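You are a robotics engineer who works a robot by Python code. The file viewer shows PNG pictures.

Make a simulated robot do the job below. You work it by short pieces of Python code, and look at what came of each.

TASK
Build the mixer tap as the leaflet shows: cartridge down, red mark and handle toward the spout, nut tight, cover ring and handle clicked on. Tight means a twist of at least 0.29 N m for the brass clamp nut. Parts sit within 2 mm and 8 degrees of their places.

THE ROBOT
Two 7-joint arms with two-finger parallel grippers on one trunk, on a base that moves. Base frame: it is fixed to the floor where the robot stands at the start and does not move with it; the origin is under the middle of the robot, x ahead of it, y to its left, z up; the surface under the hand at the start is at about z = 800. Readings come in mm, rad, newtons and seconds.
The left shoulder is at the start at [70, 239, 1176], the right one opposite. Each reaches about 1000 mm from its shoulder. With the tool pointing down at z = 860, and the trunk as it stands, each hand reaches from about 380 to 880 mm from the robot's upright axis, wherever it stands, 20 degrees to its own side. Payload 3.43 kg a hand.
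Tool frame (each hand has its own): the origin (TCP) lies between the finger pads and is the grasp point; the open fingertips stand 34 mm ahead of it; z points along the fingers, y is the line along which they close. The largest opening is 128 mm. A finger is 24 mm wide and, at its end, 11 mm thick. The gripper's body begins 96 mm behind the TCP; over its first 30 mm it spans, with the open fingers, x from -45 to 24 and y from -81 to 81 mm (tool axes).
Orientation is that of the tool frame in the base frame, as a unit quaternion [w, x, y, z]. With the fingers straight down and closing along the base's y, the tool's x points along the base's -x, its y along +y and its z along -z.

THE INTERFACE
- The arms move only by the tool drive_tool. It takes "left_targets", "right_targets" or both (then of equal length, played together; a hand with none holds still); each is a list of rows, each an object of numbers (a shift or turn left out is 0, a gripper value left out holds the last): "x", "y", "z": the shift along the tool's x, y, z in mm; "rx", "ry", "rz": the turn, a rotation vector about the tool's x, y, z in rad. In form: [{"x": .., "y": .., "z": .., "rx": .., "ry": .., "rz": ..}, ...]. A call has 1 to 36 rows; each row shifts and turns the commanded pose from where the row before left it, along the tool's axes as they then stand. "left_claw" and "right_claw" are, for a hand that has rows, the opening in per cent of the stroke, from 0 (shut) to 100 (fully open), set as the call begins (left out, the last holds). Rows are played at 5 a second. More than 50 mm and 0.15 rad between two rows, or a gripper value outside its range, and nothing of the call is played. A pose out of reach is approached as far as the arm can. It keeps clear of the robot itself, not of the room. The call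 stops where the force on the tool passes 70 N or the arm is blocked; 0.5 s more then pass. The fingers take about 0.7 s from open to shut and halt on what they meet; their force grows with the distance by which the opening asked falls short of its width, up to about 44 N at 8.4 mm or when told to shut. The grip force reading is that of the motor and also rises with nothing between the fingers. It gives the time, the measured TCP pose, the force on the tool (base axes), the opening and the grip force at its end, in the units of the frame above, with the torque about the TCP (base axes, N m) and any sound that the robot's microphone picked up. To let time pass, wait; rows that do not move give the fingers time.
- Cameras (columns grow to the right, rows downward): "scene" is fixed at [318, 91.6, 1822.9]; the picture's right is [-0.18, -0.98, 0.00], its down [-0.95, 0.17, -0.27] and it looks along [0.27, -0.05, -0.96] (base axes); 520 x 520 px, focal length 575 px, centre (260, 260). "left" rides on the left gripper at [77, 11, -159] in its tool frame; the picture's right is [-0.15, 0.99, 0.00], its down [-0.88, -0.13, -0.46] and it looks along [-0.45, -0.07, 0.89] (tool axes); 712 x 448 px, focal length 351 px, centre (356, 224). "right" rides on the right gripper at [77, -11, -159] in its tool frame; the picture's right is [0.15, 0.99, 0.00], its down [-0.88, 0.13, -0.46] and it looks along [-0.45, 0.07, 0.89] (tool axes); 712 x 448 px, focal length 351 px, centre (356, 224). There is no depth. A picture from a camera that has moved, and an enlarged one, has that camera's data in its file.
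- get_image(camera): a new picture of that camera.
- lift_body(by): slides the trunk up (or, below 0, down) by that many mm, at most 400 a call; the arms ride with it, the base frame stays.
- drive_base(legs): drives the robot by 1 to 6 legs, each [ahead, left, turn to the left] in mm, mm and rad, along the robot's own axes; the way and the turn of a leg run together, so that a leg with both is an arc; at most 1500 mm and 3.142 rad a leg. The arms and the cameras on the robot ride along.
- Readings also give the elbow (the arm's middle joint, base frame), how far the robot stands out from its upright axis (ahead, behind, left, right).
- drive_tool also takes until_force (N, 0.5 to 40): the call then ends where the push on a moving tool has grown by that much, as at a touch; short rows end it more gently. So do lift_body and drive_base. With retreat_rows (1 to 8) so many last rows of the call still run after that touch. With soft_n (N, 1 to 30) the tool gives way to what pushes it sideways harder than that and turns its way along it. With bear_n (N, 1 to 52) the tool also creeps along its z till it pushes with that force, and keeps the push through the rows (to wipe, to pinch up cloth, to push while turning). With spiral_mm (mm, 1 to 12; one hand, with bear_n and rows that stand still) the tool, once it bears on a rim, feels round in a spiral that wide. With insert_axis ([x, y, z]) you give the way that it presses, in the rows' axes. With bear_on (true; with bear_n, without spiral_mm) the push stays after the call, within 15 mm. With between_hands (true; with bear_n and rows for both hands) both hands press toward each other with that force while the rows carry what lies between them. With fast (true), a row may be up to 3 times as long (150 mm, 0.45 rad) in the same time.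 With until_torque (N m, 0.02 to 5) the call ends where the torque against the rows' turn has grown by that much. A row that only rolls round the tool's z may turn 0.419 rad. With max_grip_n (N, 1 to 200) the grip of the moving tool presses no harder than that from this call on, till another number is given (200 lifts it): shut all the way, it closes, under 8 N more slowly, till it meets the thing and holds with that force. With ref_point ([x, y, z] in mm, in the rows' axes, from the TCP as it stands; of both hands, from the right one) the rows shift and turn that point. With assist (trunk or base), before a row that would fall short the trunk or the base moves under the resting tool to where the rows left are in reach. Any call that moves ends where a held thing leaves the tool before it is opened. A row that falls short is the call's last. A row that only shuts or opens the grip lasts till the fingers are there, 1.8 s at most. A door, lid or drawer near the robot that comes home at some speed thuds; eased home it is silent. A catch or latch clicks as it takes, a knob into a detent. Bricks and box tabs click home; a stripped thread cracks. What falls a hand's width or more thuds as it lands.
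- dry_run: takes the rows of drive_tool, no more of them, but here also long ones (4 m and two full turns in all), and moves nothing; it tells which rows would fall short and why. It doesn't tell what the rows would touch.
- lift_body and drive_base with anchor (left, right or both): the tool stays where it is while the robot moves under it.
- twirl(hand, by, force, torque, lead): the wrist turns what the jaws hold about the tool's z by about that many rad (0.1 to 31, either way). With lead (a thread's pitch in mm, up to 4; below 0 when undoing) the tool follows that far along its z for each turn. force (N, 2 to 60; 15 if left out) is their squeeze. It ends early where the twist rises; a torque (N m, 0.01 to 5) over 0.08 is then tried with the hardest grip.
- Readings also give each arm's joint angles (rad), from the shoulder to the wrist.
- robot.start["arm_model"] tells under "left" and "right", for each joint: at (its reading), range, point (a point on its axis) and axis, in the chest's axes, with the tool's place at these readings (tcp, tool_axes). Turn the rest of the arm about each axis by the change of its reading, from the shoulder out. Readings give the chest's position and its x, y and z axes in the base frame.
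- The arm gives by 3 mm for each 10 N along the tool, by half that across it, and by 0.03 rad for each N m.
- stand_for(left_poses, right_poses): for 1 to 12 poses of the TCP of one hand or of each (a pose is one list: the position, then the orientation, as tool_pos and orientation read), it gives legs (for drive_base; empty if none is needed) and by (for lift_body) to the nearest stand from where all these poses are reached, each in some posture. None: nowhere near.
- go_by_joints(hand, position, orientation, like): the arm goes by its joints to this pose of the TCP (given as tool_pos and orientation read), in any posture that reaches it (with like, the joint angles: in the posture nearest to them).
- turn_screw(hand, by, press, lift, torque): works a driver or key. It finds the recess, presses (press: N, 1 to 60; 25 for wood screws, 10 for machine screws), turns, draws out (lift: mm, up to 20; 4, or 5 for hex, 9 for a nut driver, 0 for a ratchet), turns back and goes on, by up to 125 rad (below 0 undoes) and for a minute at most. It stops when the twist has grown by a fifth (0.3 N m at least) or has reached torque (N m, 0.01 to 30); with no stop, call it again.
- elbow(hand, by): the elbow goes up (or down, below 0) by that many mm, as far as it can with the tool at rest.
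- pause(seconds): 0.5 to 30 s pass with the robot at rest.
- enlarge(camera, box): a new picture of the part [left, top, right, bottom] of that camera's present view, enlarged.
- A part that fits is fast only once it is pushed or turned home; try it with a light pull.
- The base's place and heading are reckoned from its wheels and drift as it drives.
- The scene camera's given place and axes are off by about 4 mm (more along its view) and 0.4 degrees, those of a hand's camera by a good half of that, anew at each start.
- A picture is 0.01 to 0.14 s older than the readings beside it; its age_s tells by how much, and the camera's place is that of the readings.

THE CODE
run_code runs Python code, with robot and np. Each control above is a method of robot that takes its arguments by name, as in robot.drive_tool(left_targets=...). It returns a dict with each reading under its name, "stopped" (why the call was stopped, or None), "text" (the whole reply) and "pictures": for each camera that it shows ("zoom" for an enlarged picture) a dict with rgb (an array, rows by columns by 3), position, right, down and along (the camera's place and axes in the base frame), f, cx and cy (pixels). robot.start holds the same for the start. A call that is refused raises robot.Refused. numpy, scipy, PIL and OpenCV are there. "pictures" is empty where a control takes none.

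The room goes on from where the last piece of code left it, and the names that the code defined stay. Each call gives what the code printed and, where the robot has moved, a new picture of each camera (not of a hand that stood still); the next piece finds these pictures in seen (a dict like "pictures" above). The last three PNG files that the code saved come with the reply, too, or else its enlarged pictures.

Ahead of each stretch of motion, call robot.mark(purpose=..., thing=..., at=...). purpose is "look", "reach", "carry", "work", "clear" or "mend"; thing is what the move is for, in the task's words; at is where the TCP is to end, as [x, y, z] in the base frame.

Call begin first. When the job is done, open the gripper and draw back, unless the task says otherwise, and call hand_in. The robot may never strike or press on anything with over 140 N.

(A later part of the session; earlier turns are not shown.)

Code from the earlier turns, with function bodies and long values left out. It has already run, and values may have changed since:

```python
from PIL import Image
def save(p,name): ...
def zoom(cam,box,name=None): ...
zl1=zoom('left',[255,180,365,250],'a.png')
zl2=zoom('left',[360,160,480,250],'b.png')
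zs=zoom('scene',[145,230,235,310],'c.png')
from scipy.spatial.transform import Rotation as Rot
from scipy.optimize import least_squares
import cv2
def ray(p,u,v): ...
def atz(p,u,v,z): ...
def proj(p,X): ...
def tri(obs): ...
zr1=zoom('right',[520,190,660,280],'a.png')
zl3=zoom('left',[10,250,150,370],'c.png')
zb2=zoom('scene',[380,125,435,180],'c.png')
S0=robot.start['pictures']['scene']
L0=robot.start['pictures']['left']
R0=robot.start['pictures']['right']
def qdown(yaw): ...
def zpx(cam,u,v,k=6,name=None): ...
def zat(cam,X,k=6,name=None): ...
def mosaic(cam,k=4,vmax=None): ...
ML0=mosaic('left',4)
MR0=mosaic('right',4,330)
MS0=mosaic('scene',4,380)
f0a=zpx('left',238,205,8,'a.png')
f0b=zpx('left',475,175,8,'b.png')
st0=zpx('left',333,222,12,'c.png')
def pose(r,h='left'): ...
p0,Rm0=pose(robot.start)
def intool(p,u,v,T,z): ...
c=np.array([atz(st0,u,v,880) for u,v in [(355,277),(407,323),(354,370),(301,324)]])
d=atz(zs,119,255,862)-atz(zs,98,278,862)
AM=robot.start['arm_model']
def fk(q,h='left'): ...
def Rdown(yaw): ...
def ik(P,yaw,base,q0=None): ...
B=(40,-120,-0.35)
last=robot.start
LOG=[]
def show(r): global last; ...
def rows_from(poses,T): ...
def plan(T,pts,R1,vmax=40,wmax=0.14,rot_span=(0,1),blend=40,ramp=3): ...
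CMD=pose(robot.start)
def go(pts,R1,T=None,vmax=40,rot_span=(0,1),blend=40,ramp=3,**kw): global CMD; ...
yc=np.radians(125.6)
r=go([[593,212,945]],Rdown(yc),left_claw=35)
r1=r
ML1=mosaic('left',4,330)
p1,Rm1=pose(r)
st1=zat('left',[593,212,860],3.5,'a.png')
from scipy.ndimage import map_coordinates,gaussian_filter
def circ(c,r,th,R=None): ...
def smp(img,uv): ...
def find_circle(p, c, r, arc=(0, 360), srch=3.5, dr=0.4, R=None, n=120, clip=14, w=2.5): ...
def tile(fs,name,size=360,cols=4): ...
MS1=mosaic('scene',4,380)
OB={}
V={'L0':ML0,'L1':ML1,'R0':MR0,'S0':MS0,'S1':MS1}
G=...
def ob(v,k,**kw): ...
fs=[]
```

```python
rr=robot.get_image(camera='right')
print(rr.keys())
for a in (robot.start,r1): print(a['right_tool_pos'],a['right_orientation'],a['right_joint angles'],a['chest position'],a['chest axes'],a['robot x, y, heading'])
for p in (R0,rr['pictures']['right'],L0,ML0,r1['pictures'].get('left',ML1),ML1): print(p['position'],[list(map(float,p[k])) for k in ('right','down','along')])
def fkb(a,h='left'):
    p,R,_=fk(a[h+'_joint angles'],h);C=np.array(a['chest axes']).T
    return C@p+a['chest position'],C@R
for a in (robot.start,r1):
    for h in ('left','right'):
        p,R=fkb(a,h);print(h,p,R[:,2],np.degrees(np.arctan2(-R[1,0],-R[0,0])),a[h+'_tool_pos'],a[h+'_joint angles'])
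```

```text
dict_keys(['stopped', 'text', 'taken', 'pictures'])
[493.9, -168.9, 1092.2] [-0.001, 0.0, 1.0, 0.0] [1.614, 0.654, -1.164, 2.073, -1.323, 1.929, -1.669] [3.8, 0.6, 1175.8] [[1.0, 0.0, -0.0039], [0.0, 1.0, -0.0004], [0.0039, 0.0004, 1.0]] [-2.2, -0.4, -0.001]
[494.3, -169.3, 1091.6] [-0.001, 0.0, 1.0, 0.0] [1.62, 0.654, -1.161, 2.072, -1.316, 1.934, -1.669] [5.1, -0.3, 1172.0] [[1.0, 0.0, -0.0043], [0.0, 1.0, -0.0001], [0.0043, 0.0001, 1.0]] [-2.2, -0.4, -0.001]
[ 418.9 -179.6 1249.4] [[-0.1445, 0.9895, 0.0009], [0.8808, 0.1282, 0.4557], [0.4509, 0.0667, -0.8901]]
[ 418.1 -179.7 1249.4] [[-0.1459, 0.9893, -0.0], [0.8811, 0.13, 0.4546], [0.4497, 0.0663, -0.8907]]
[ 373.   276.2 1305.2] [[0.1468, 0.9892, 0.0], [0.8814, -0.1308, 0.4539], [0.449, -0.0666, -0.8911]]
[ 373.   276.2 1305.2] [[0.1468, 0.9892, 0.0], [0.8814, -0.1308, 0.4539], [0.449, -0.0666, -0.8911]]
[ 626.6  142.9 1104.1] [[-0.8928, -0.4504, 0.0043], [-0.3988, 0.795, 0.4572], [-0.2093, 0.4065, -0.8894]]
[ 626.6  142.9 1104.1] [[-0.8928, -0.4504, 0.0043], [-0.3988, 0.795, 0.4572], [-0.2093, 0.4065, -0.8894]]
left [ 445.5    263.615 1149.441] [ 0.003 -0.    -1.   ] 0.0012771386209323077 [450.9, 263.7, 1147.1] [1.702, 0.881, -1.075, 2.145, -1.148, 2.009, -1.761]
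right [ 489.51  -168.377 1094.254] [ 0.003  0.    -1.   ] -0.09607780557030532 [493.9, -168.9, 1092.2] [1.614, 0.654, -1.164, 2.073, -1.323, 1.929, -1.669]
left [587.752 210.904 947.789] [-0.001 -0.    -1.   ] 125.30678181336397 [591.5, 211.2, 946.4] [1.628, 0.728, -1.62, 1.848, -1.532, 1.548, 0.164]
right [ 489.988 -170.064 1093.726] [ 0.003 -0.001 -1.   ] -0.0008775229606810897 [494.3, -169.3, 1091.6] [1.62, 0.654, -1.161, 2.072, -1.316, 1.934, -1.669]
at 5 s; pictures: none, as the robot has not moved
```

```python
def orth(M):
    u,s,vt=np.linalg.svd(M);return u@vt
MN={'left':(np.array([76.8,11.2,-158.4]),orth(np.array([[-0.1468,0.9892,0],[-0.8808,-0.1307,-0.4550],[-0.4501,-0.0668,0.8905]]).T)),
    'right':(np.array([76.8,-11.2,-158.4]),orth(np.array([[0.1468,0.9892,0],[-0.8808,0.1307,-0.4550],[-0.4501,0.0668,0.8905]]).T))}
def camR(p): return orth(np.array([p['right'],p['down'],p['along']]).T)
VI={}
def addview(name,p,cam,r=None,stand=0):
    V[name]=p
    if cam=='scene': VI[name]=dict(cam=cam);return
    Rc=camR(p)@MN[cam][1].T;pc=p['position']-Rc@MN[cam][0]
    pr,Rr=pose(r,cam)
    VI[name]=dict(cam=cam,T=((pc+pr)/2,orth(Rc*2+Rr)),stand=stand,gap=r[cam+'_finger_gap'])
    print(name,'cam-derived',pc,'read',pr,'zaxis',Rc[:,2]*1000,'yaw %.2f'%np.degrees(np.arctan2(-Rc[1,0],-Rc[0,0])))
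addview('L0',ML0,'left',robot.start);addview('L1',ML1,'left',r1);addview('R0',MR0,'right',robot.start);addview('S0',MS0,'scene');addview('S1',MS1,'scene')
FING=[(f0a,406,100,[11.7,-64,34]),(f0a,493,385,[-11.7,-64,34]),(f0b,272,88,[11.7,64,34]),(f0b,273,388,[-11.7,64,34])]
PTS={}
def nrmz(p,E): return (np.array(E,float)-[p['cx'],p['cy']])/p['f']
def BA(verbose=True):
    global CAM,TOOL,SOL,MT
    keys=sorted({k for v,k in OB});hv=[v for v in VI if VI[v]['cam']!='scene'];pk=sorted({k for v,k in PTS})
    idx={};x0=[];sg=[]
    def add(n,val,s): idx[n]=slice(len(x0),len(x0)+len(val));x0.extend(val);sg.extend(s)
    add('left',[0]*6,[1.5,1.5,2.5]+[.0035]*3);add('right',[0]*6,[1.5,1.5,2.5]+[.0035]*3);add('scene',[0]*6,[3,3,6]+[.006]*3)
    add('stand',[0]*3,[6,6,.015])
    for v in hv: add(v,[0]*6,[.5]*3+[.0012]*3)
    for k in keys: add(k,list(G[k][0])+[G[k][1]],[50,50,50,RS.get(k,5)])
    for k in pk: add(k,list(G[k][0]),[200]*3)
    x0=np.array(x0,float);sg=np.array(sg,float)
    cur=max(VI[v]['stand'] for v in hv)
    rv=lambda w:Rot.from_rotvec(w).as_matrix()
    def cams(x):
        C={};TT={};M={}
        for h in ('left','right'):
            e=x[idx[h]];M[h]=(MN[h][0]+MN[h][1]@e[:3],MN[h][1]@rv(e[3:]))
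        for v,I in VI.items():
            if I['cam']=='scene':
                e=x[idx['scene']];R=camR(S0);o,R=S0['position']+R@e[:3],R@rv(e[3:])
            else:
                e=x[idx[v]];tp,tR=I['T'][0]+e[:3],rv(e[3:])@I['T'][1];TT[v]=(tp,tR)
                o,R=tp+tR@M[I['cam']][0],tR@M[I['cam']][1]
            if I.get('stand',0)!=cur:
                e=x[idx['stand']];Rz=rv([0,0,e[2]]);o,R=Rz@o+[e[0],e[1],0],Rz@R
            C[v]=(o,R)
        return C,TT,M
    D={vk:np.c_[nrmz(f['p'],f['E']),np.ones(len(f['E']))] for vk,f in OB.items()}
    def res(x,det=False):
        C,TT,M=cams(x);out=[(x-x0)/sg];info={}
        for (v,k),d in D.items():
            o,R=C[v];c=x[idx[k]];dd=d@R.T;t=(c[2]-o[2])/dd[:,2];W=o+dd*t[:,None]
            e=np.linalg.norm(W[:,:2]-c[:2],axis=1)-c[3]
            info[v,k]=np.sqrt((e**2).mean())
            out.append(e/(0.02+t.mean()*0.00006)/np.sqrt(len(e)))
        for (v,k),(p,u,w) in PTS.items():
            o,R=C[v];X=R.T@(x[idx[k]]-o);e=X[:2]/X[2]-nrmz(p,[u,w]);info[v,k]=np.linalg.norm(e)*X[2];out.append(e*X[2]/(0.2+X[2]*.0003))
        for p,u,w,X in FING:
            X=M['left'][1].T@(np.array(X)-M['left'][0]);out.append((X[:2]/X[2]-nrmz(p,[u,w]))*X[2]/0.35)
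        return info if det else np.concatenate(out)
    s=least_squares(res,x0,x_scale=np.minimum(sg,1))
    CAM,TOOL,MT=cams(s.x);cov=np.sqrt(np.diag(np.linalg.inv(s.jac.T@s.jac)))
    SOL={k:s.x[idx[k]] for k in idx}
    if verbose:
        print('cost',s.cost)
        for k in idx:
            a=s.x[idx[k]].copy()
            if len(a)==6: a[3:]*=1000
            print(k,a,'+-',cov[idx[k]][:3].round(2))
        print({k:round(float(e),2) for k,e in res(s.x,True).items() if e>0.12},'fing',s.fun[-2*len(FING):]*.35)
def cal(v,p=None):
    p=dict(p or V[v]);o,R=CAM[v];p.update(position=o,right=R[:,0],down=R[:,1],along=R[:,2]);return p
RS={}
fs=[[ob('S0','rimi',p=zb2,c=[731.6,-244.7,918],srch=1),ob('S0','rimo',p=zb2,c=[731.6,-244.7,918],srch=1)]]
print(atz(zl3,200,398,918))
fs.append(ob('L0','rimo',p=zl3,c=atz(zl3,200,398,918),arc=(20,175),srch=4))
fs.append(ob('L0','rimi',p=zl3,c=OB['L0','rimo']['c'],arc=(20,175),srch=.5))
tile(fs,'a.png',400,3)
BA()
```

```text
L0 cam-derived [ 449.603  265.033 1146.702] read [ 450.9  263.7 1147.1] zaxis [  -1.246    0.204 -999.999] yaw 0.00
L1 cam-derived [590.691 212.145 945.891] read [591.5 211.2 946.4] zaxis [  -4.93     0.236 -999.988] yaw 125.21
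R0 cam-derived [ 495.835 -168.415 1091.064] read [ 493.9 -168.9 1092.2] zaxis [   0.69     1.028 -999.999] yaw -0.13
S0 rimi [ 731.344 -244.629  918.   ] r 17.95 frac 0.97 rms 0.28
S0 rimo [ 731.346 -244.642  918.   ] r 21.06 frac 0.91 rms 0.26
[ 725.913 -245.452  918.   ]
L0 rimo [ 725.852 -243.556  918.   ] r 20.77 frac 0.94 rms 0.17
L0 rimi [ 725.85  -243.648  918.   ] r 17.61 frac 1.00 rms 0.16
cost 32.193421860432196
left [ 0.268 -0.172 -0.398 -0.547  2.326 -0.147] +- [0.33 0.36 0.51]
right [ 1.621 -1.5   -0.573  2.005  0.544  1.742] +- [0.99 0.91 1.14]
scene [ 0.786 -0.56   6.017 -1.171  0.665  3.415] +- [2.03 2.27 1.83]
stand [-0.  0. -0.] +- [6.   6.   0.02]
L0 [-0.116  0.112  0.005 -0.167 -0.029 -0.519] +- [0.45 0.42 0.44]
L1 [ 0.278 -0.24   0.085 -0.002  0.01   1.378] +- [0.45 0.41 0.44]
R0 [-0.183  0.155 -0.055 -0.024  0.063 -0.234] +- [0.48 0.48 0.49]
blue [592.364 212.371 847.853  17.487] +- [0.43 0.42 0.9 ]
dblue [657.065 379.163 830.341   2.991] +- [0.56 0.6  1.02]
dred [647.151 380.39  830.32    2.98 ] +- [0.55 0.6  1.02]
nuth [561.03  300.857 822.084  12.812] +- [0.44 0.47 0.98]
rimi [ 729.141 -245.028  916.387   17.804] +- [1.23 1.36 1.34]
rimo [ 729.161 -245.075  916.312   20.926] +- [1.23 1.36 1.34]
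ringh [605.859 128.98  832.818  14.421] +- [0.47 0.46 0.93]
{('S0', 'ringh'): 0.17, ('S0', 'dred'): 0.14} fing [ 0.04  -0.068  0.098 -0.413 -0.085  0.163 -0.016  0.493]
at 5 s; pictures: a.png
```

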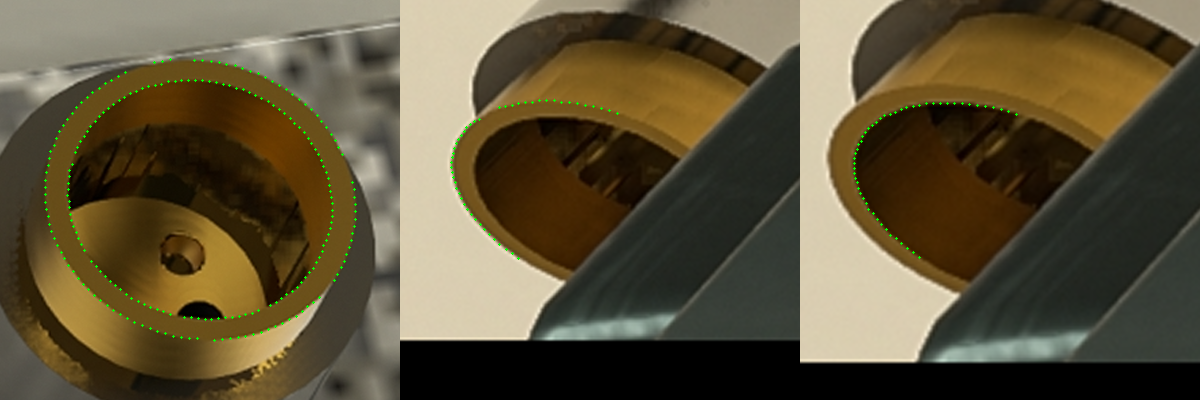

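```python
def zaxis(p,u,v,xy):
    o,d=ray(p,u,v);t=((np.array(xy)-o[:2])@d[:2])/(d[:2]@d[:2]);return o+d*t
def onaxis(v,c,r,xy,p=None,**kw):
    P=cal(v,p);f=find_circle(P,c,r,**kw);X=zaxis(P,*proj(P,f['c']),xy)
    k=(X[2]-P['position'][2])/(f['c'][2]-P['position'][2]);print(v,X,'r %.2f frac %.2f'%(f['r']*k,f['frac']));return f
xy=SOL['blue'][:2];fs=[]
for v in ['L0','R0','L1']:
    fs.append([onaxis(v,[*xy,863],11.8,xy,arc=(-110,110),srch=.8),onaxis(v,[*xy,812],17.5,xy,arc=(-75,75),srch=1.2,dr=0)])
print(zaxis(cal('L0',st0),354.3,323.5,xy),zaxis(cal('R0',zr1),642,324,xy),zaxis(cal('L1',st1),355,266,xy))
tile(fs,'a.png',450,3)
print(TOOL['L1'])
```

```text
L0 [592.36  212.357 863.712] r 11.90 frac 0.88
L0 [592.36  212.358 812.977] r 17.40 frac 0.94
R0 [592.482 212.318 863.54 ] r 11.82 frac 0.90
R0 [592.404 212.353 813.144] r 17.39 frac 1.00
L1 [592.387 212.382 864.168] r 11.86 frac 0.70
L1 [592.285 212.332 813.439] r 17.47 frac 0.88
[592.37  212.393 881.483] [592.545 212.289 881.367] [592.369 212.374 881.274]
(array([591.374, 211.432, 946.231]), array([[ 0.577, -0.817, -0.005],
       [-0.817, -0.577,  0.   ],
       [-0.003,  0.004, -1.   ]]))
at 5 s; pictures: a.png
```

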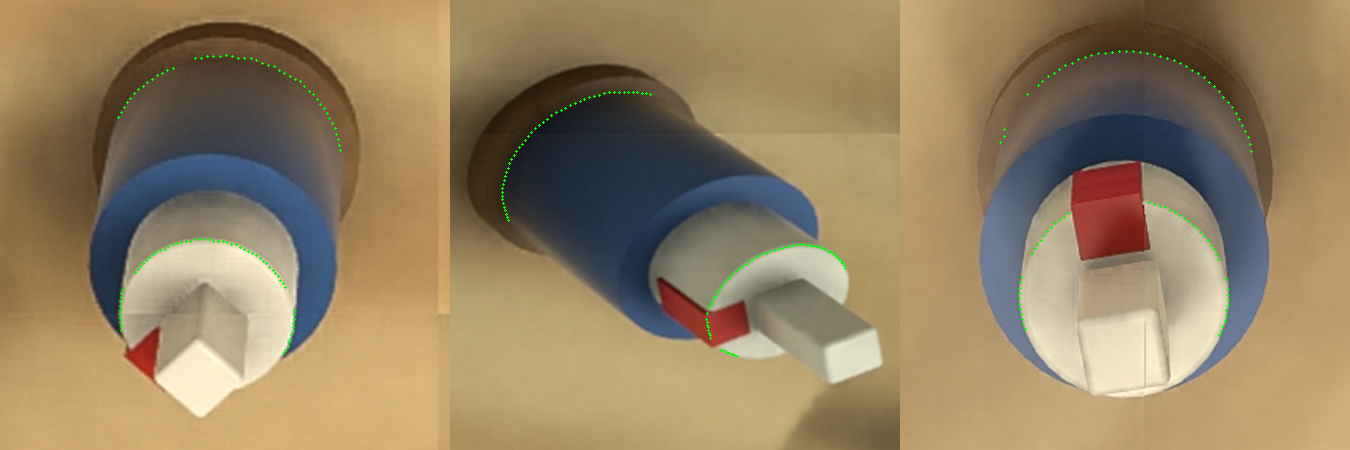

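```python
def est(r,p=None):
    p=p or robot.get_image(camera='left')['pictures']['left']
    Rc=camR(p)@MN['left'][1].T;pc=p['position']-Rc@MN['left'][0];pr,Rr=pose(r)
    return (pc+pr)/2,orth(2*Rc+Rr)
def tcam(p):
    p=dict(p);o,R=MT['left'];p.update(position=o,right=R[:,0],down=R[:,1],along=R[:,2]);return p
def tcirc(p,c,r,**kw):
    P=tcam(p);f=find_circle(P,c,r,**kw);o=P['position']
    print('tool frame: at given z',f['c'],'r %.3f frac %.2f rms %.2f'%(f['r'],f['frac'],f['rms']),'by size',o+(f['c']-o)*r/f['r']);return f
r=go([[592.4,212.4,899.3]],Rdown(yc),T=TOOL['L1'],vmax=16,ramp=2)
r2=r
ML2=mosaic('left',4,330);addview('L2',ML2,'left',r)
f=tcirc(ML2,[0,0,51.5],17.5,arc=(-120,120))
zpx('left',356,190,3,'a.png');
```

```text
4 rows
t 6.2 pos [592.7 210.6 898.5] yaw 125.64 zaxis [ 0.002 -0.001 -1.   ] F [0.2, -1.8, -0.3] T [0.02, -0.01, 0.0] gap 45.2 grip 0.0 stopped None
  > left joints allow a turn about the tool's z of: [3.142, -2.793]
L2 cam-derived [592.161 211.526 899.229] read [592.7 210.6 898.5] zaxis [   3.17    -2.313 -999.992] yaw 125.72
tool frame: at given z [-0.924 -0.129 51.5  ] r 17.455 frac 1.00 rms 0.23 by size [-1.125 -0.159 52.042]
at 6 s; pictures: scene, left, a.png
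```

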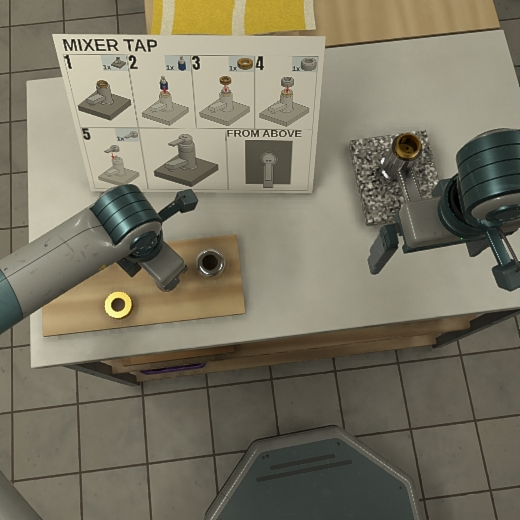

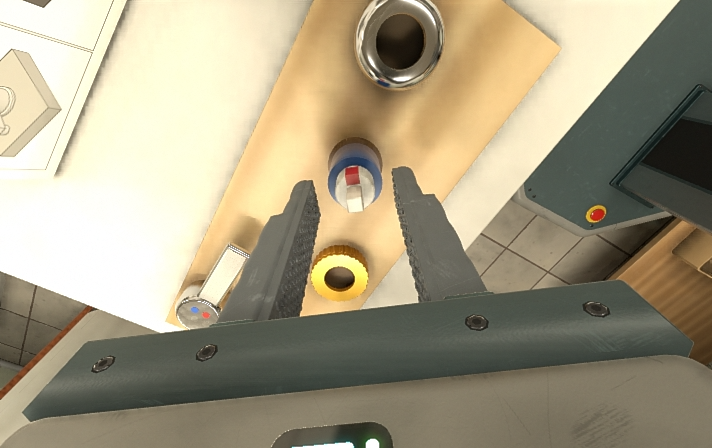

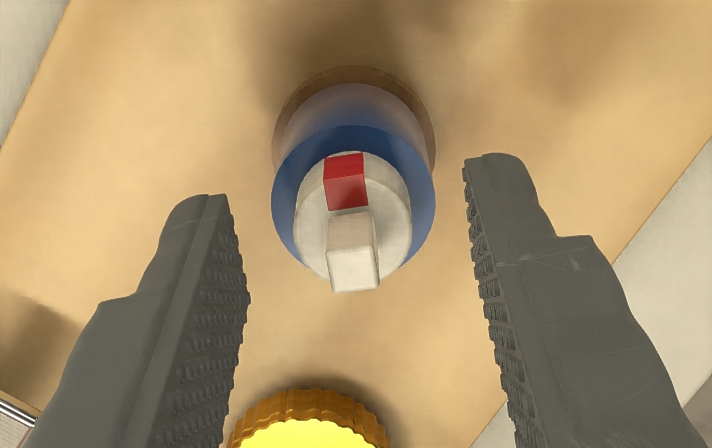

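```python
def upd():
    for k in SOL:
        if k in G: G[k]=(list(SOL[k][:3]),SOL[k][3] if len(SOL[k])>3 else 0)
upd()
fs=[ob('L2','blue',arc=(-120,120),srch=2),ob('L2','nuth',srch=2),ob('L2','ringh',srch=2),[ob('L2','dred',n=40),ob('L2','dblue',n=40)]]
BA(False)
r=robot.drive_tool(left_targets=[dict(x=-0.6),{},{}],left_claw=0);show(r)
pg=zpx('left',356,190,3)
f=tcirc(pg,[0,0,51.5],17.5,arc=(-60,60))
if 5<r['left_finger_gap']<11:
    robot.mark(purpose='carry',thing='cartridge',at=[729,-245,1015])
    r=go([[592.4,212.4,1040]],Rdown(np.radians(85)),T=est(r),vmax=25,rot_span=(0.15,1))
    r3=r
    ph=zpx('left',356,190,3,'a.png')
    f=tcirc(ph,[0,0,51.5],17.5,arc=(-60,60))
```

```text
L2 blue [592.561 212.625 847.853] r 17.41 frac 1.00 rms 0.23
L2 nuth [561.689 300.605 822.084] r 12.77 frac 1.00 rms 0.17
L2 ringh [605.94  129.553 832.818] r 14.38 frac 0.93 rms 0.22
L2 dred [647.468 379.844 830.32 ] r 2.98 frac 1.00 rms 0.20
L2 dblue [657.361 378.603 830.341] r 2.96 frac 1.00 rms 0.21
t 7.1 pos [593.5 211.5 902. ] yaw 125.74 zaxis [ 0.001 -0.003 -1.   ] F [0.5, -0.1, 4.0] T [-0.01, 0.1, 0.0] gap 7.9 grip 44.1 stopped None
  > left joints allow a turn about the tool's z of: [3.142, -2.793]
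tool frame: at given z [ 0.035 -0.159 51.5  ] r 17.481 frac 1.00 rms 0.15 by size [-0.048 -0.172 51.726]
8 rows
t 9.3 pos [ 593.3  211.7 1036.1] yaw 85.06 zaxis [ 0.     0.006 -1.   ] F [-0.2, -1.3, 0.1] T [-0.01, 0.0, 0.0] gap 7.9 grip 43.8 stopped None
  > left joints allow a turn about the tool's z of: [2.443, -3.491]
tool frame: at given z [ 0.121 -0.064 51.5  ] r 17.376 frac 1.00 rms 0.13 by size [-0.431 -0.147 53.006]
at 9 s; pictures: scene, left, a.png
```

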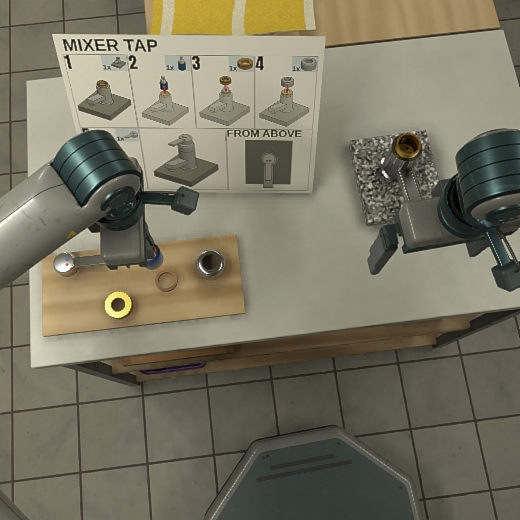

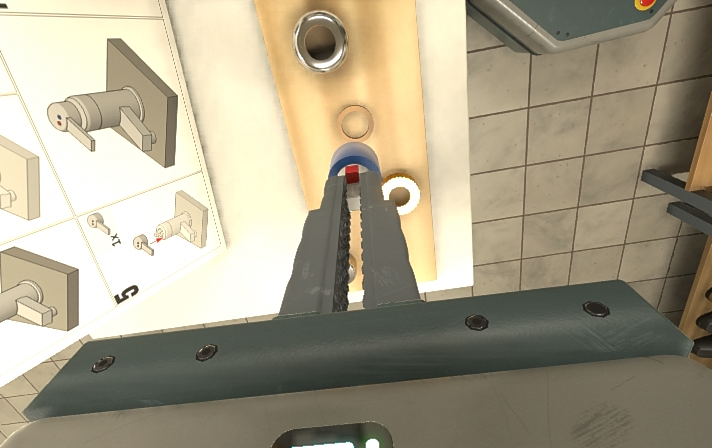

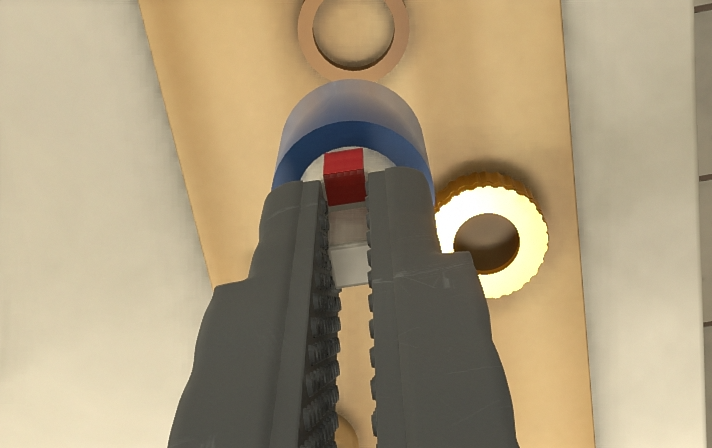

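```python
ML3=mosaic('left',4,330);addview('L3',ML3,'left',r3);MS3=mosaic('scene',4,380);addview('S3',MS3,'scene')
upd()
G['standi']=([592.4,212.4,813],14.5)
fs=[ob('L3','ringh',srch=2.5),ob('L3','nuth',srch=2.5,arc=(-100,100)),ob('L3','standi',srch=2,dr=1.5),ob('S3','standi',dr=1.5,clip=5)]
tile(fs,'a.png')
Image.fromarray(robot.get_image(camera='right')['pictures']['right']['rgb']).save('b.png')
zat('scene',[593,212,970],8,'c.png');
```

```text
L3 cam-derived [ 592.441  212.731 1035.571] read [ 593.3  211.7 1036.1] zaxis [   0.105    4.862 -999.988] yaw 85.10
L3 ringh [606.178 129.415 832.276] r 14.06 frac 0.83 rms 0.33
L3 nuth [561.903 301.032 821.343] r 12.74 frac 0.95 rms 0.18
L3 standi [593.184 212.371 813.   ] r 14.62 frac 1.00 rms 0.23
S3 standi [592.488 214.752 813.   ] r 14.73 frac 0.97 rms 0.22
at 9 s; pictures: a.png, b.png, c.png
```

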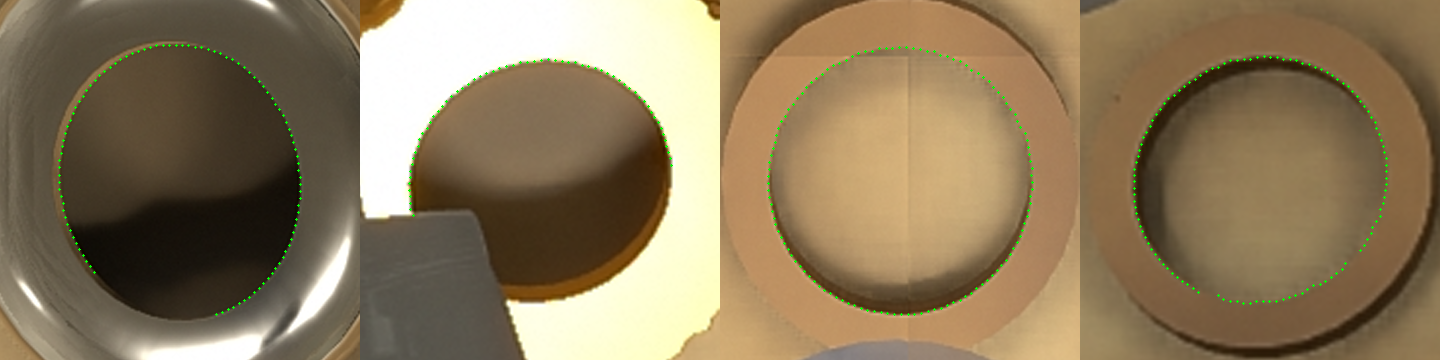

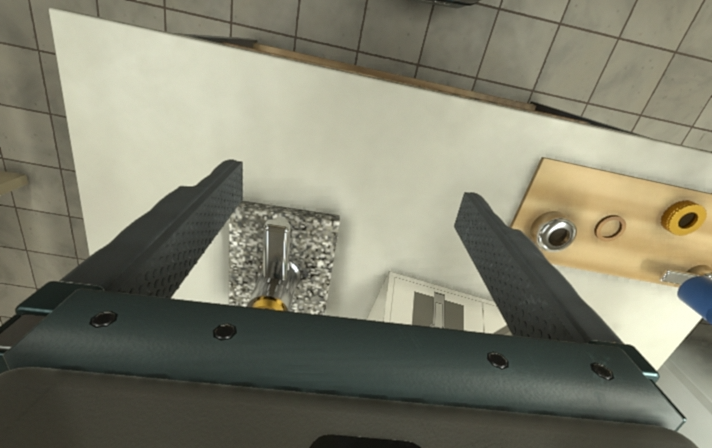

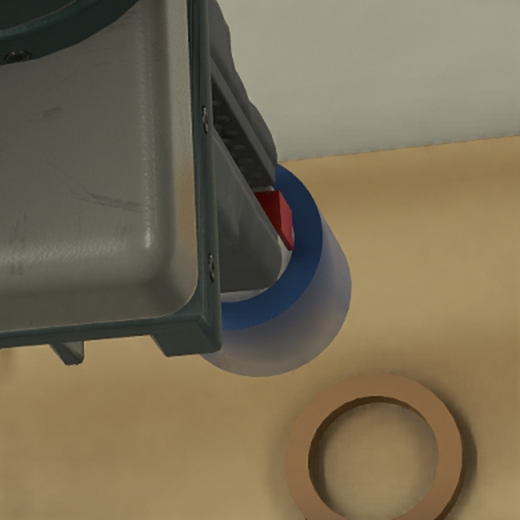

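```python
del OB['L3','ringh']
BA(False);upd()
r=robot.drive_base(legs=[[60,-111,-0.35]]);show(r);r4=r
print(r['robot x, y, heading'],r['right_tool_pos'],r['left_elbow'])
ML4=mosaic('left',4,330);addview('L4',ML4,'left',r4,stand=1)
```

```text
t 11.2 pos [ 668.4 -117.  1035.2] yaw 65.25 zaxis [ 0.004  0.005 -1.   ] F [0.1, -0.7, -1.1] T [0.03, -0.01, 0.05] gap 7.9 grip 44.1 stopped None
[39.5, -114.7, -0.345] [446.1, -441.8, 1091.1] [595.6, 213.1, 1231.3]
L4 cam-derived [ 666.587 -115.559 1036.222] read [ 668.4 -117.  1035.2] zaxis [   1.895    5.218 -999.985] yaw 65.19
at 11 s; pictures: scene, right, left, 150_zoom.png, 151_zoom.png, 152_zoom.png
```

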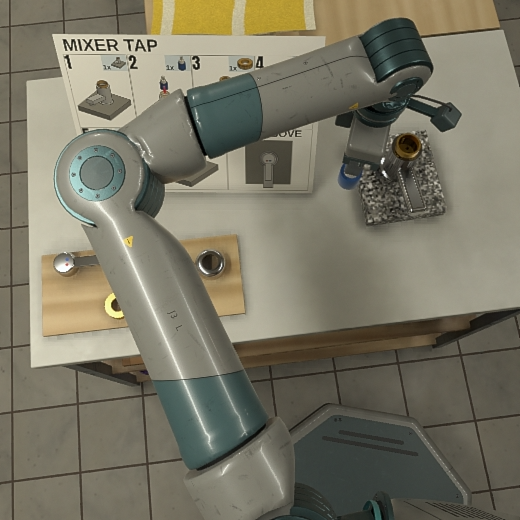

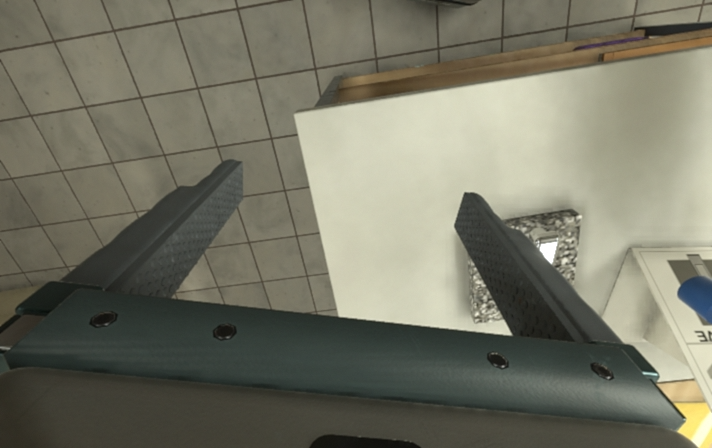

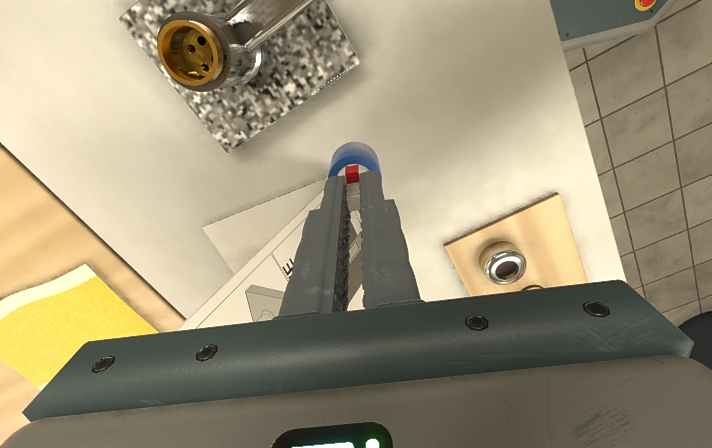

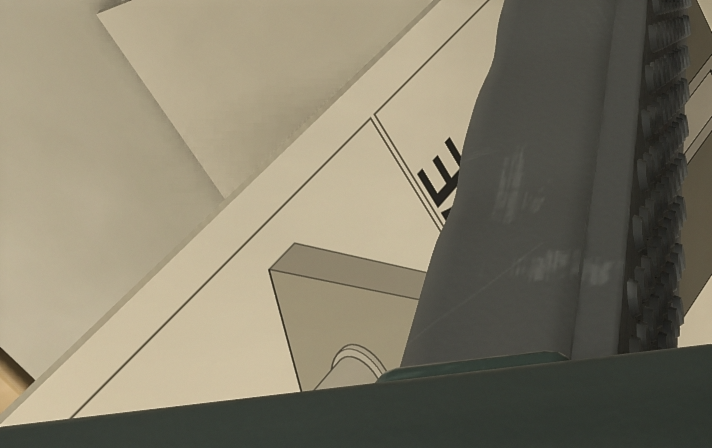

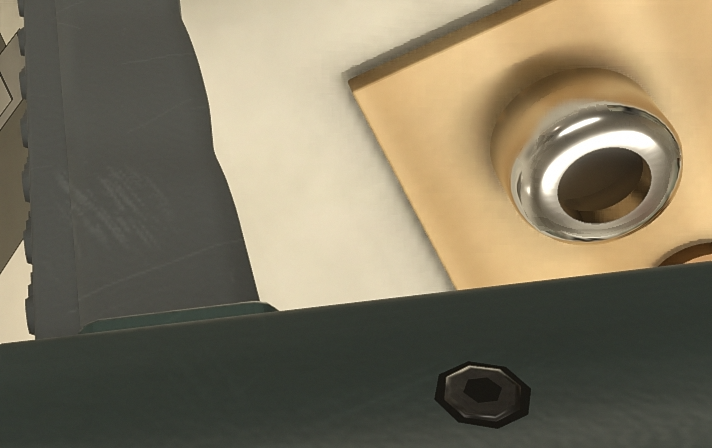

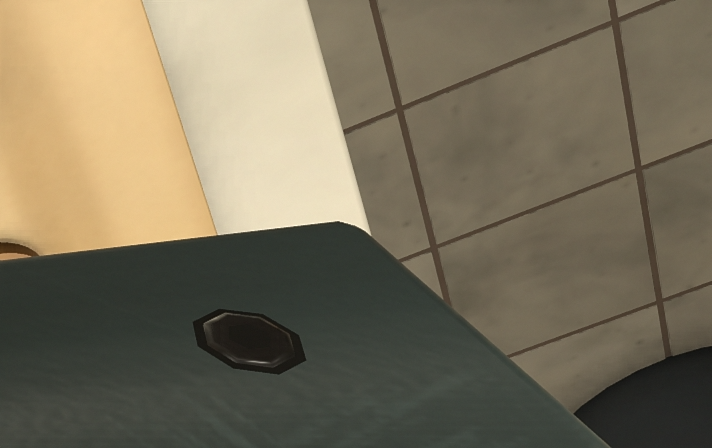

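```python
b4=zpx('left',192,52,4.5,'a.png')
sb4=zoom('scene',[345,120,455,230],'b.png')
c=atz(ML4,190*4,53*4,916);print(c)
fs=[[ob('L4','rimi',p=b4,c=c,srch=2),ob('L4','rimo',p=b4,c=c,srch=2)],ob('L4','ringh',c=atz(ML4,507*4,270*4,832),srch=2)]
tile(fs,'c.png',500,2)
BA();upd()
```

```text
[ 726.254 -240.471  916.   ]
L4 rimi [ 728.035 -240.861  916.   ] r 17.98 frac 0.93 rms 0.23
L4 rimo [ 728.049 -240.867  916.   ] r 21.10 frac 0.92 rms 0.26
L4 ringh [604.392 133.993 832.   ] r 14.40 frac 1.00 rms 0.18
cost 44.87621123098814
left [ 0.229 -0.296 -0.574 -1.031  2.406 -0.398] +- [0.3  0.31 0.5 ]
right [ 1.528 -1.725 -0.872  1.531 -0.102  1.468] +- [0.92 0.86 1.1 ]
scene [ 0.246  0.209  5.114 -0.327  1.545  3.18 ] +- [1.63 2.21 1.48]
stand [-1.768  3.858  0.001] +- [0.84 1.44 0.  ]
L0 [-0.281  0.176 -0.04  -0.697  0.046 -0.801] +- [0.43 0.39 0.41]
L1 [ 0.241 -0.394 -0.175 -0.522 -0.364  0.933] +- [0.31 0.29 0.31]
R0 [-0.209  0.141 -0.056 -0.084 -0.028 -0.235] +- [0.48 0.48 0.49]
L2 [0.291 0.222 0.744 0.477 0.427 0.397] +- [0.3  0.29 0.34]
L3 [-0.057 -0.11  -0.161 -0.213  0.006  0.326] +- [0.34 0.35 0.43]
L4 [ 0.014 -0.03  -0.276  0.423  0.236  0.085] +- [0.5  0.5  0.39]
blue [590.351 216.769 847.633  17.499] +- [0.89 0.99 0.7 ]
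dblue [654.944 383.797 829.97    2.989] +- [1.17 1.16 0.78]
dred [645.01  385.013 829.961   2.988] +- [1.17 1.16 0.78]
nuth [558.923 305.294 821.719  12.827] +- [1.04 1.1  0.75]
rimi [ 727.966 -240.954  916.44    17.892] +- [0.71 0.62 1.01]
rimo [ 727.99  -240.983  916.378   21.008] +- [0.71 0.62 1.01]
ringh [603.974 133.343 832.648  14.425] +- [0.77 0.9  0.73]
standi [590.535 216.885 811.739  14.69 ] +- [0.9  0.99 1.13]
{('S0', 'ringh'): 0.18, ('S0', 'dred'): 0.15} fing [ 0.119 -0.044  0.168 -0.409 -0.103  0.238 -0.043  0.547]
at 11 s; pictures: a.png, b.png, c.png
```

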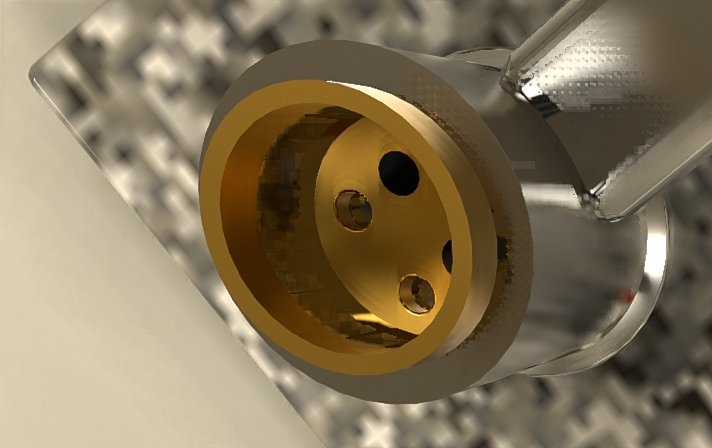

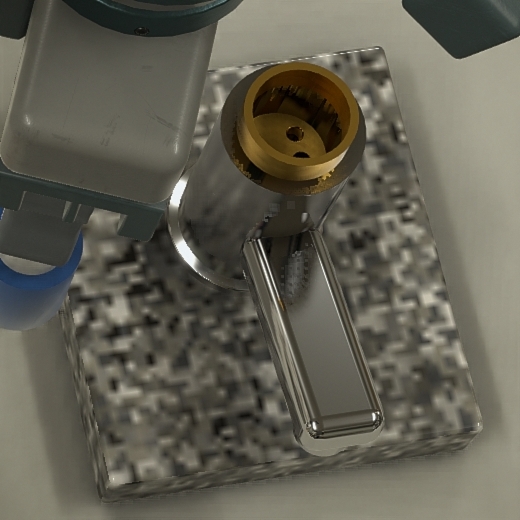

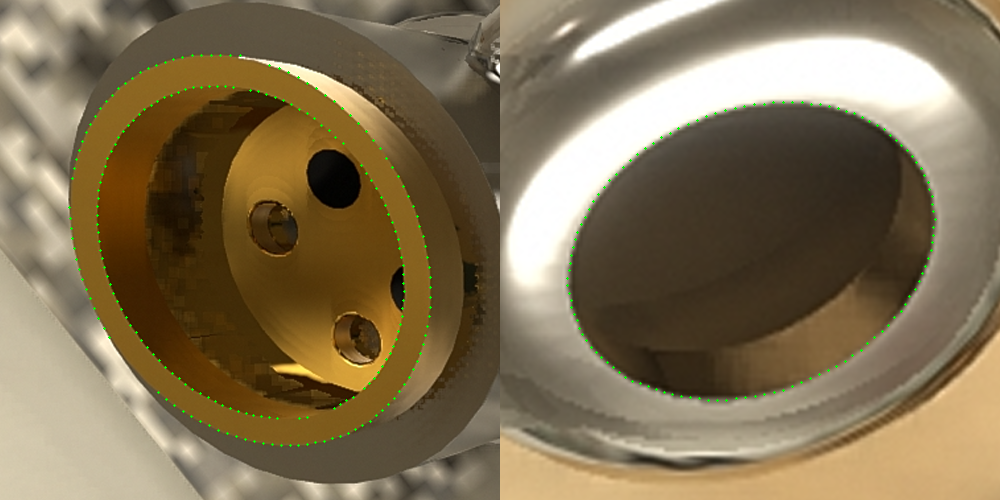

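```python
P=cal('L4',b4);xy=SOL['rimi'][:2]
f=onaxis('L4',[*xy,883],17.9,xy,p=b4,arc=(125,235),srch=1.5,dr=0)
for z in (882,884):
    a,b=atz(P,353.5,210.5,z),atz(P,417,294,z);d=b-a
    print(a,b,np.linalg.norm(d),np.degrees(np.arctan2(d[1],d[0])),(a+b)[:2]/2-xy)
f2=onaxis('L4',[*xy,905],27,xy,p=b4,arc=[(-120,-70),(70,120)],srch=1.5,dr=1)
PS=cal('S0',sb4)
c=[atz(PS,*uv,820) for uv in [(26,96),(385,46),(484,431),(109,488)]]
print(c)
for i in range(4):
    d=c[(i+1)%4]-c[i];print(np.linalg.norm(d),np.degrees(np.arctan2(d[1],d[0])))
for a,b in [((253,241),(312,418)),((318,232),(378,408))]:
    d=atz(PS,*b,878)-atz(PS,*a,878);print('spout',np.degrees(np.arctan2(d[1],d[0])))
ph=zpx('left',356,170,6)
ft=tcirc(ph,[0,0,53],17.5,arc=(-85,85),srch=1)
fb=tcirc(ph,[0,0,88],17.5,arc=(-70,70),srch=1.5)
tile([[f,f2],[ft,fb]],'a.png',600,2)
```

```text
L4 [ 727.946 -240.989  882.447] r 17.91 frac 1.00
[ 735.792 -249.214  882.   ] [ 736.021 -233.246  882.   ] 15.969054181091225 89.17673042773693 [ 7.941 -0.275]
[ 735.077 -248.786  884.   ] [ 735.305 -232.921  884.   ] 15.866604839252465 89.17673042773677 [7.225 0.101]
L4 [ 727.949 -240.983  904.481] r 26.98 frac 0.97
[array([ 799.448, -168.892,  820.   ]), array([ 795.424, -318.075,  820.   ]), array([ 626.193, -313.412,  820.   ]), array([ 629.262, -163.571,  820.   ])]
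149.23730114838213 -91.54519222525339
169.29553739044113 178.42187045735332
149.87266919667894 88.8264232300198
170.26912663343776 -1.79068335467196
spout -176.70524262563936
spout -176.6976797508345
tool frame: at given z [-0.384 -0.156 53.   ] r 17.482 frac 0.98 rms 0.20 by size [-0.466 -0.168 53.223]
tool frame: at given z [-0.418 -0.246 88.   ] r 17.505 frac 1.00 rms 0.21 by size [-0.397 -0.242 87.932]
at 11 s; pictures: a.png
```

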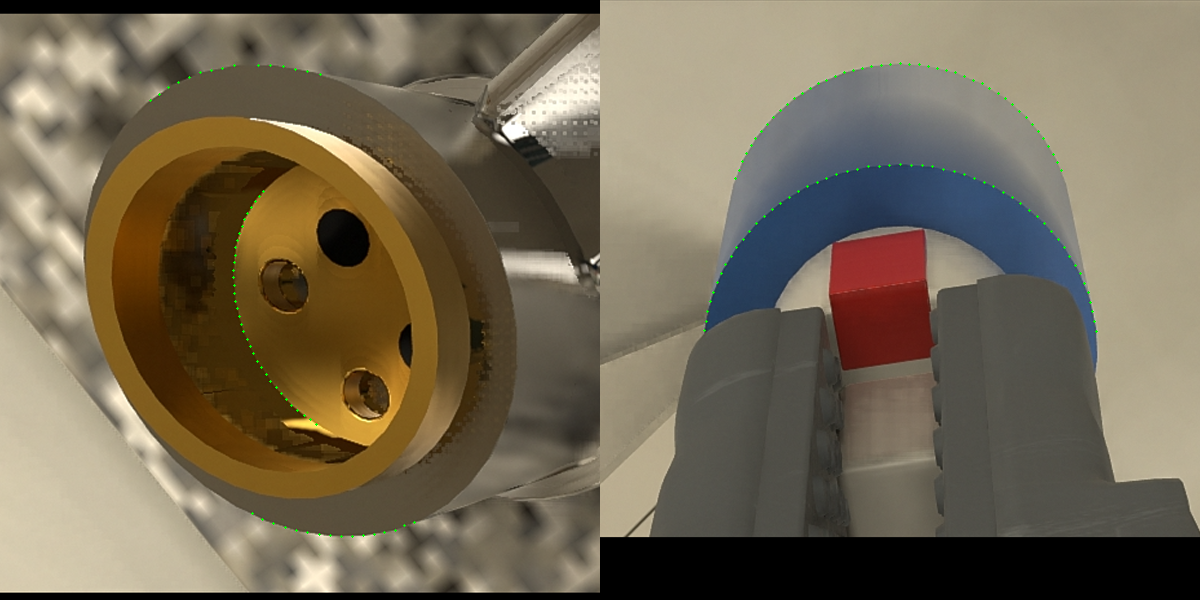

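```python
yt=np.radians(-1.4)
robot.mark(purpose='carry',thing='cartridge',at=[727.6,-240.8,970.5])
r=go([[727.55,-240.75,1032],[727.55,-240.75,1010]],Rdown(yt),T=TOOL['L4'],blend=30)
r5=r
p5=zpx('left',356,160,4,'a.png');addview('L5',p5,'left',r5,stand=1)
s5=zat('scene',[729,-245,925],8,'b.png')
```

```text
11 rows
t 13.9 pos [ 728.7 -242.  1010.3] yaw -1.26 zaxis [ 0.002 -0.    -1.   ] F [-0.5, 0.1, 1.0] T [-0.01, 0.0, 0.01] gap 7.9 grip 43.7 stopped None
  > left joints allow a turn about the tool's z of: [1.047, -4.887]
L5 cam-derived [ 728.954 -241.78  1012.454] read [ 728.7 -242.  1010.3] zaxis [   1.89    -0.701 -999.998] yaw -1.17
at 14 s; pictures: scene, left, a.png, b.png
```

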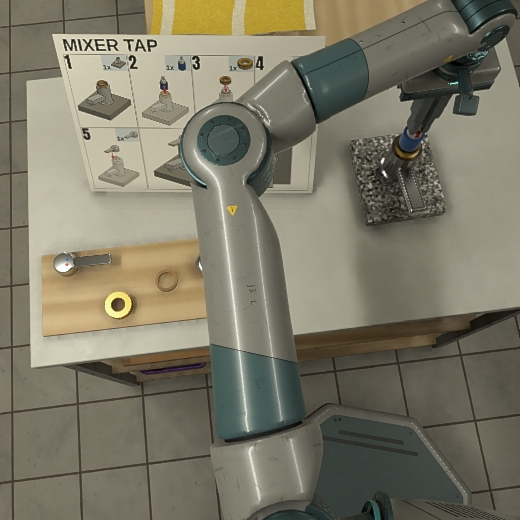

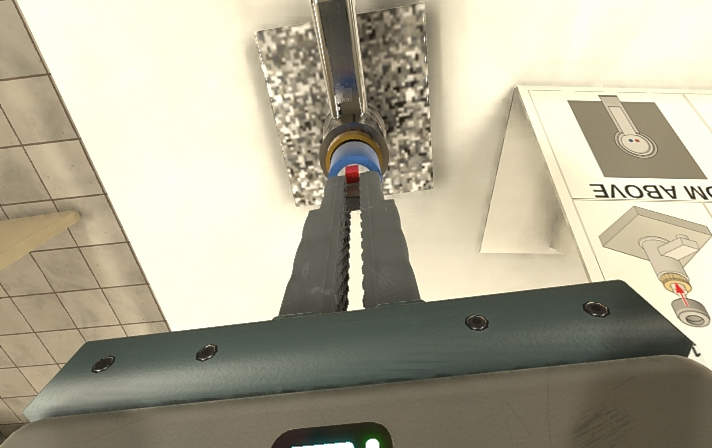

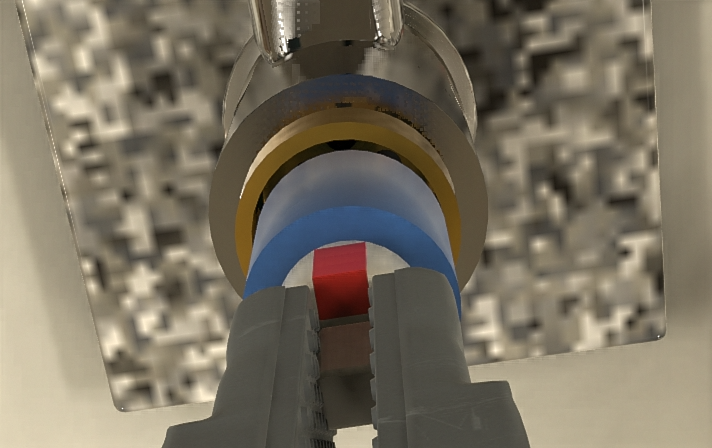

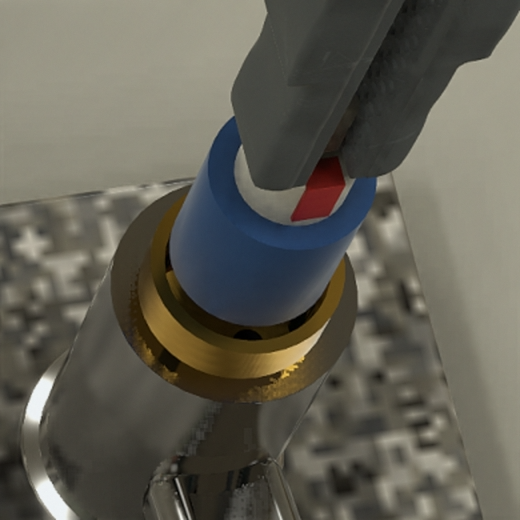

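```python
def obc(v,k,p=None,**kw):
    # search with calibrated camera
    if v not in CAM:
        I=VI[v]
        CAM[v]=CAM['S0'] if I['cam']=='scene' else (I['T'][0]+I['T'][1]@MT[I['cam']][0],I['T'][1]@MT[I['cam']][1])
    return ob(v,k,p=cal(v,p),**kw)
addview('S5',s5,'scene')
G['sh']=([*SOL['rimi'][:2],904.4],27);G['cb5']=([729.2,-242,923.5],17.5);G['ct5']=([729.2,-242,958.5],17.5);RS['cb5']=RS['ct5']=0.02
fs=[[obc('L5','rimi',arc=(-80,80),srch=1.2,dr=0),obc('L5','rimo',arc=(-100,100),srch=1.2,dr=0),obc('L5','sh',arc=[(-110,-40),(40,110)],srch=1.5,dr=0),obc('L5','cb5',arc=(-70,70),srch=1.2,dr=0),obc('L5','ct5',arc=(-80,80),srch=1.2,dr=0)],
 [obc('S5','rimi',arc=(-70,70),srch=.6,dr=0),obc('S5','rimo',arc=(-100,100),srch=.6,dr=0),obc('S5','sh',arc=(-110,110),srch=1,dr=0),obc('S5','cb5',arc=(-80,80),srch=1.2,dr=0),obc('S5','ct5',arc=(-80,80),srch=1.2,dr=0)]]
obc('L4','sh',p=b4,arc=(70,140),srch=.5,dr=0)
tile(fs,'a.png',600,2)
BA();upd()
print('offset',SOL['cb5']-SOL['rimi'],SOL['ct5']-SOL['rimi'],TOOL['L5'])
```

```text
L5 rimi [ 727.866 -240.147  916.44 ] r 18.00 frac 0.40 rms 0.48
L5 rimo [ 726.156 -242.235  916.378] r 20.28 frac 0.83 rms 0.28
L5 sh [ 729.481 -242.796  904.4  ] r 27.13 frac 0.89 rms 0.35
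L5 cb5 [ 729.298 -242.133  923.5  ] r 17.51 frac 1.00 rms 0.18
L5 ct5 [ 729.178 -242.058  958.5  ] r 17.44 frac 0.92 rms 0.20
S5 rimi [ 727.857 -240.909  916.44 ] r 17.79 frac 1.00 rms 0.24
S5 rimo [ 727.996 -241.037  916.378] r 20.99 frac 0.95 rms 0.22
S5 sh [ 727.91  -241.011  904.4  ] r 26.97 frac 0.85 rms 0.39
S5 cb5 [ 727.609 -239.871  923.5  ] r 17.53 frac 1.00 rms 0.22
S5 ct5 [ 725.07  -240.209  958.5  ] r 15.05 frac 0.38 rms 0.37
L4 sh [ 727.983 -240.89   904.4  ] r 27.09 frac 0.91 rms 0.30
cost 501.6415734696988
left [ 0.688 -0.217 -0.511 -0.558  0.949 -0.531] +- [0.28 0.29 0.48]
right [ 2.396 -1.597 -1.013  0.756 -1.032  0.951] +- [0.88 0.85 1.08]
scene [-1.386 -6.778  6.269 -7.039  3.206  3.117] +- [1.51 1.93 1.31]
stand [-1.463  2.522  0.001] +- [0.81 1.36 0.  ]
L0 [-0.161  0.434  0.09  -2.195 -0.905 -1.016] +- [0.42 0.39 0.4 ]
L1 [ 0.13  -0.535  0.1   -1.165  0.156  1.19 ] +- [0.31 0.29 0.3 ]
R0 [-0.213  0.238 -0.045 -0.284 -0.135 -0.274] +- [0.48 0.48 0.49]
L2 [ 0.218  0.066  1.145 -0.317  0.942  0.65 ] +- [0.3  0.29 0.32]
L3 [-0.181 -0.189 -0.174 -0.301  0.175  0.314] +- [0.33 0.35 0.43]
L4 [-0.383 -0.049  0.353 -1.007 -1.121 -0.01 ] +- [0.39 0.39 0.34]
L5 [ 0.393  0.032 -1.479  1.604 -0.411 -0.234] +- [0.39 0.39 0.4 ]
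blue [590.515 215.084 848.548  17.456] +- [0.87 0.85 0.66]
cb5 [ 730.375 -242.038  918.869   17.501] +- [0.47 0.41 0.89]
ct5 [ 729.85  -241.936  956.009   17.495] +- [0.48 0.4  0.91]
dblue [654.977 381.746 830.761   2.982] +- [1.16 1.02 0.75]
dred [645.069 382.971 830.732   2.98 ] +- [1.16 1.02 0.75]
nuth [559.182 303.441 822.487  12.797] +- [1.03 0.97 0.72]
rimi [ 726.676 -240.195  919.91    17.797] +- [0.47 0.41 0.82]
rimo [ 726.923 -241.279  918.946   20.918] +- [0.48 0.41 0.82]
ringh [604.105 131.83  833.758  14.383] +- [0.73 0.76 0.68]
sh [ 729.459 -242.492  901.825   27.044] +- [0.49 0.41 0.86]
standi [590.705 215.298 812.265  14.663] +- [0.88 0.86 1.12]
{('S0', 'blue'): 0.14, ('S1', 'nuth'): 0.13, ('L0', 'ringh'): 0.15, ('S0', 'ringh'): 0.16, ('S0', 'dred'): 0.17, ('S0', 'dblue'): 0.14, ('S0', 'rimi'): 0.15, ('S0', 'rimo'): 0.43, ('L0', 'rimo'): 0.21, ('L0', 'rimi'): 0.21, ('L4', 'rimi'): 0.33, ('L4', 'rimo'): 0.3, ('L5', 'rimi'): 0.38, ('L5', 'rimo'): 0.62, ('L5', 'sh'): 0.27, ('S5', 'rimi'): 0.21, ('S5', 'rimo'): 0.43, ('S5', 'sh'): 0.21, ('S5', 'cb5'): 0.26, ('S5', 'ct5'): 0.57, ('L4', 'sh'): 0.23} fing [-0.024 -0.031  0.033 -0.394 -0.227  0.235 -0.151  0.563]
offset [ 3.699 -1.843 -1.041 -0.296] [ 3.174 -1.741 36.099 -0.302] (array([ 729.22 , -241.858, 1009.898]), array([[-1.   ,  0.021,  0.002],
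       [ 0.021,  1.   ,  0.001],
       [-0.002,  0.001, -1.   ]]))
at 14 s; pictures: a.png
```

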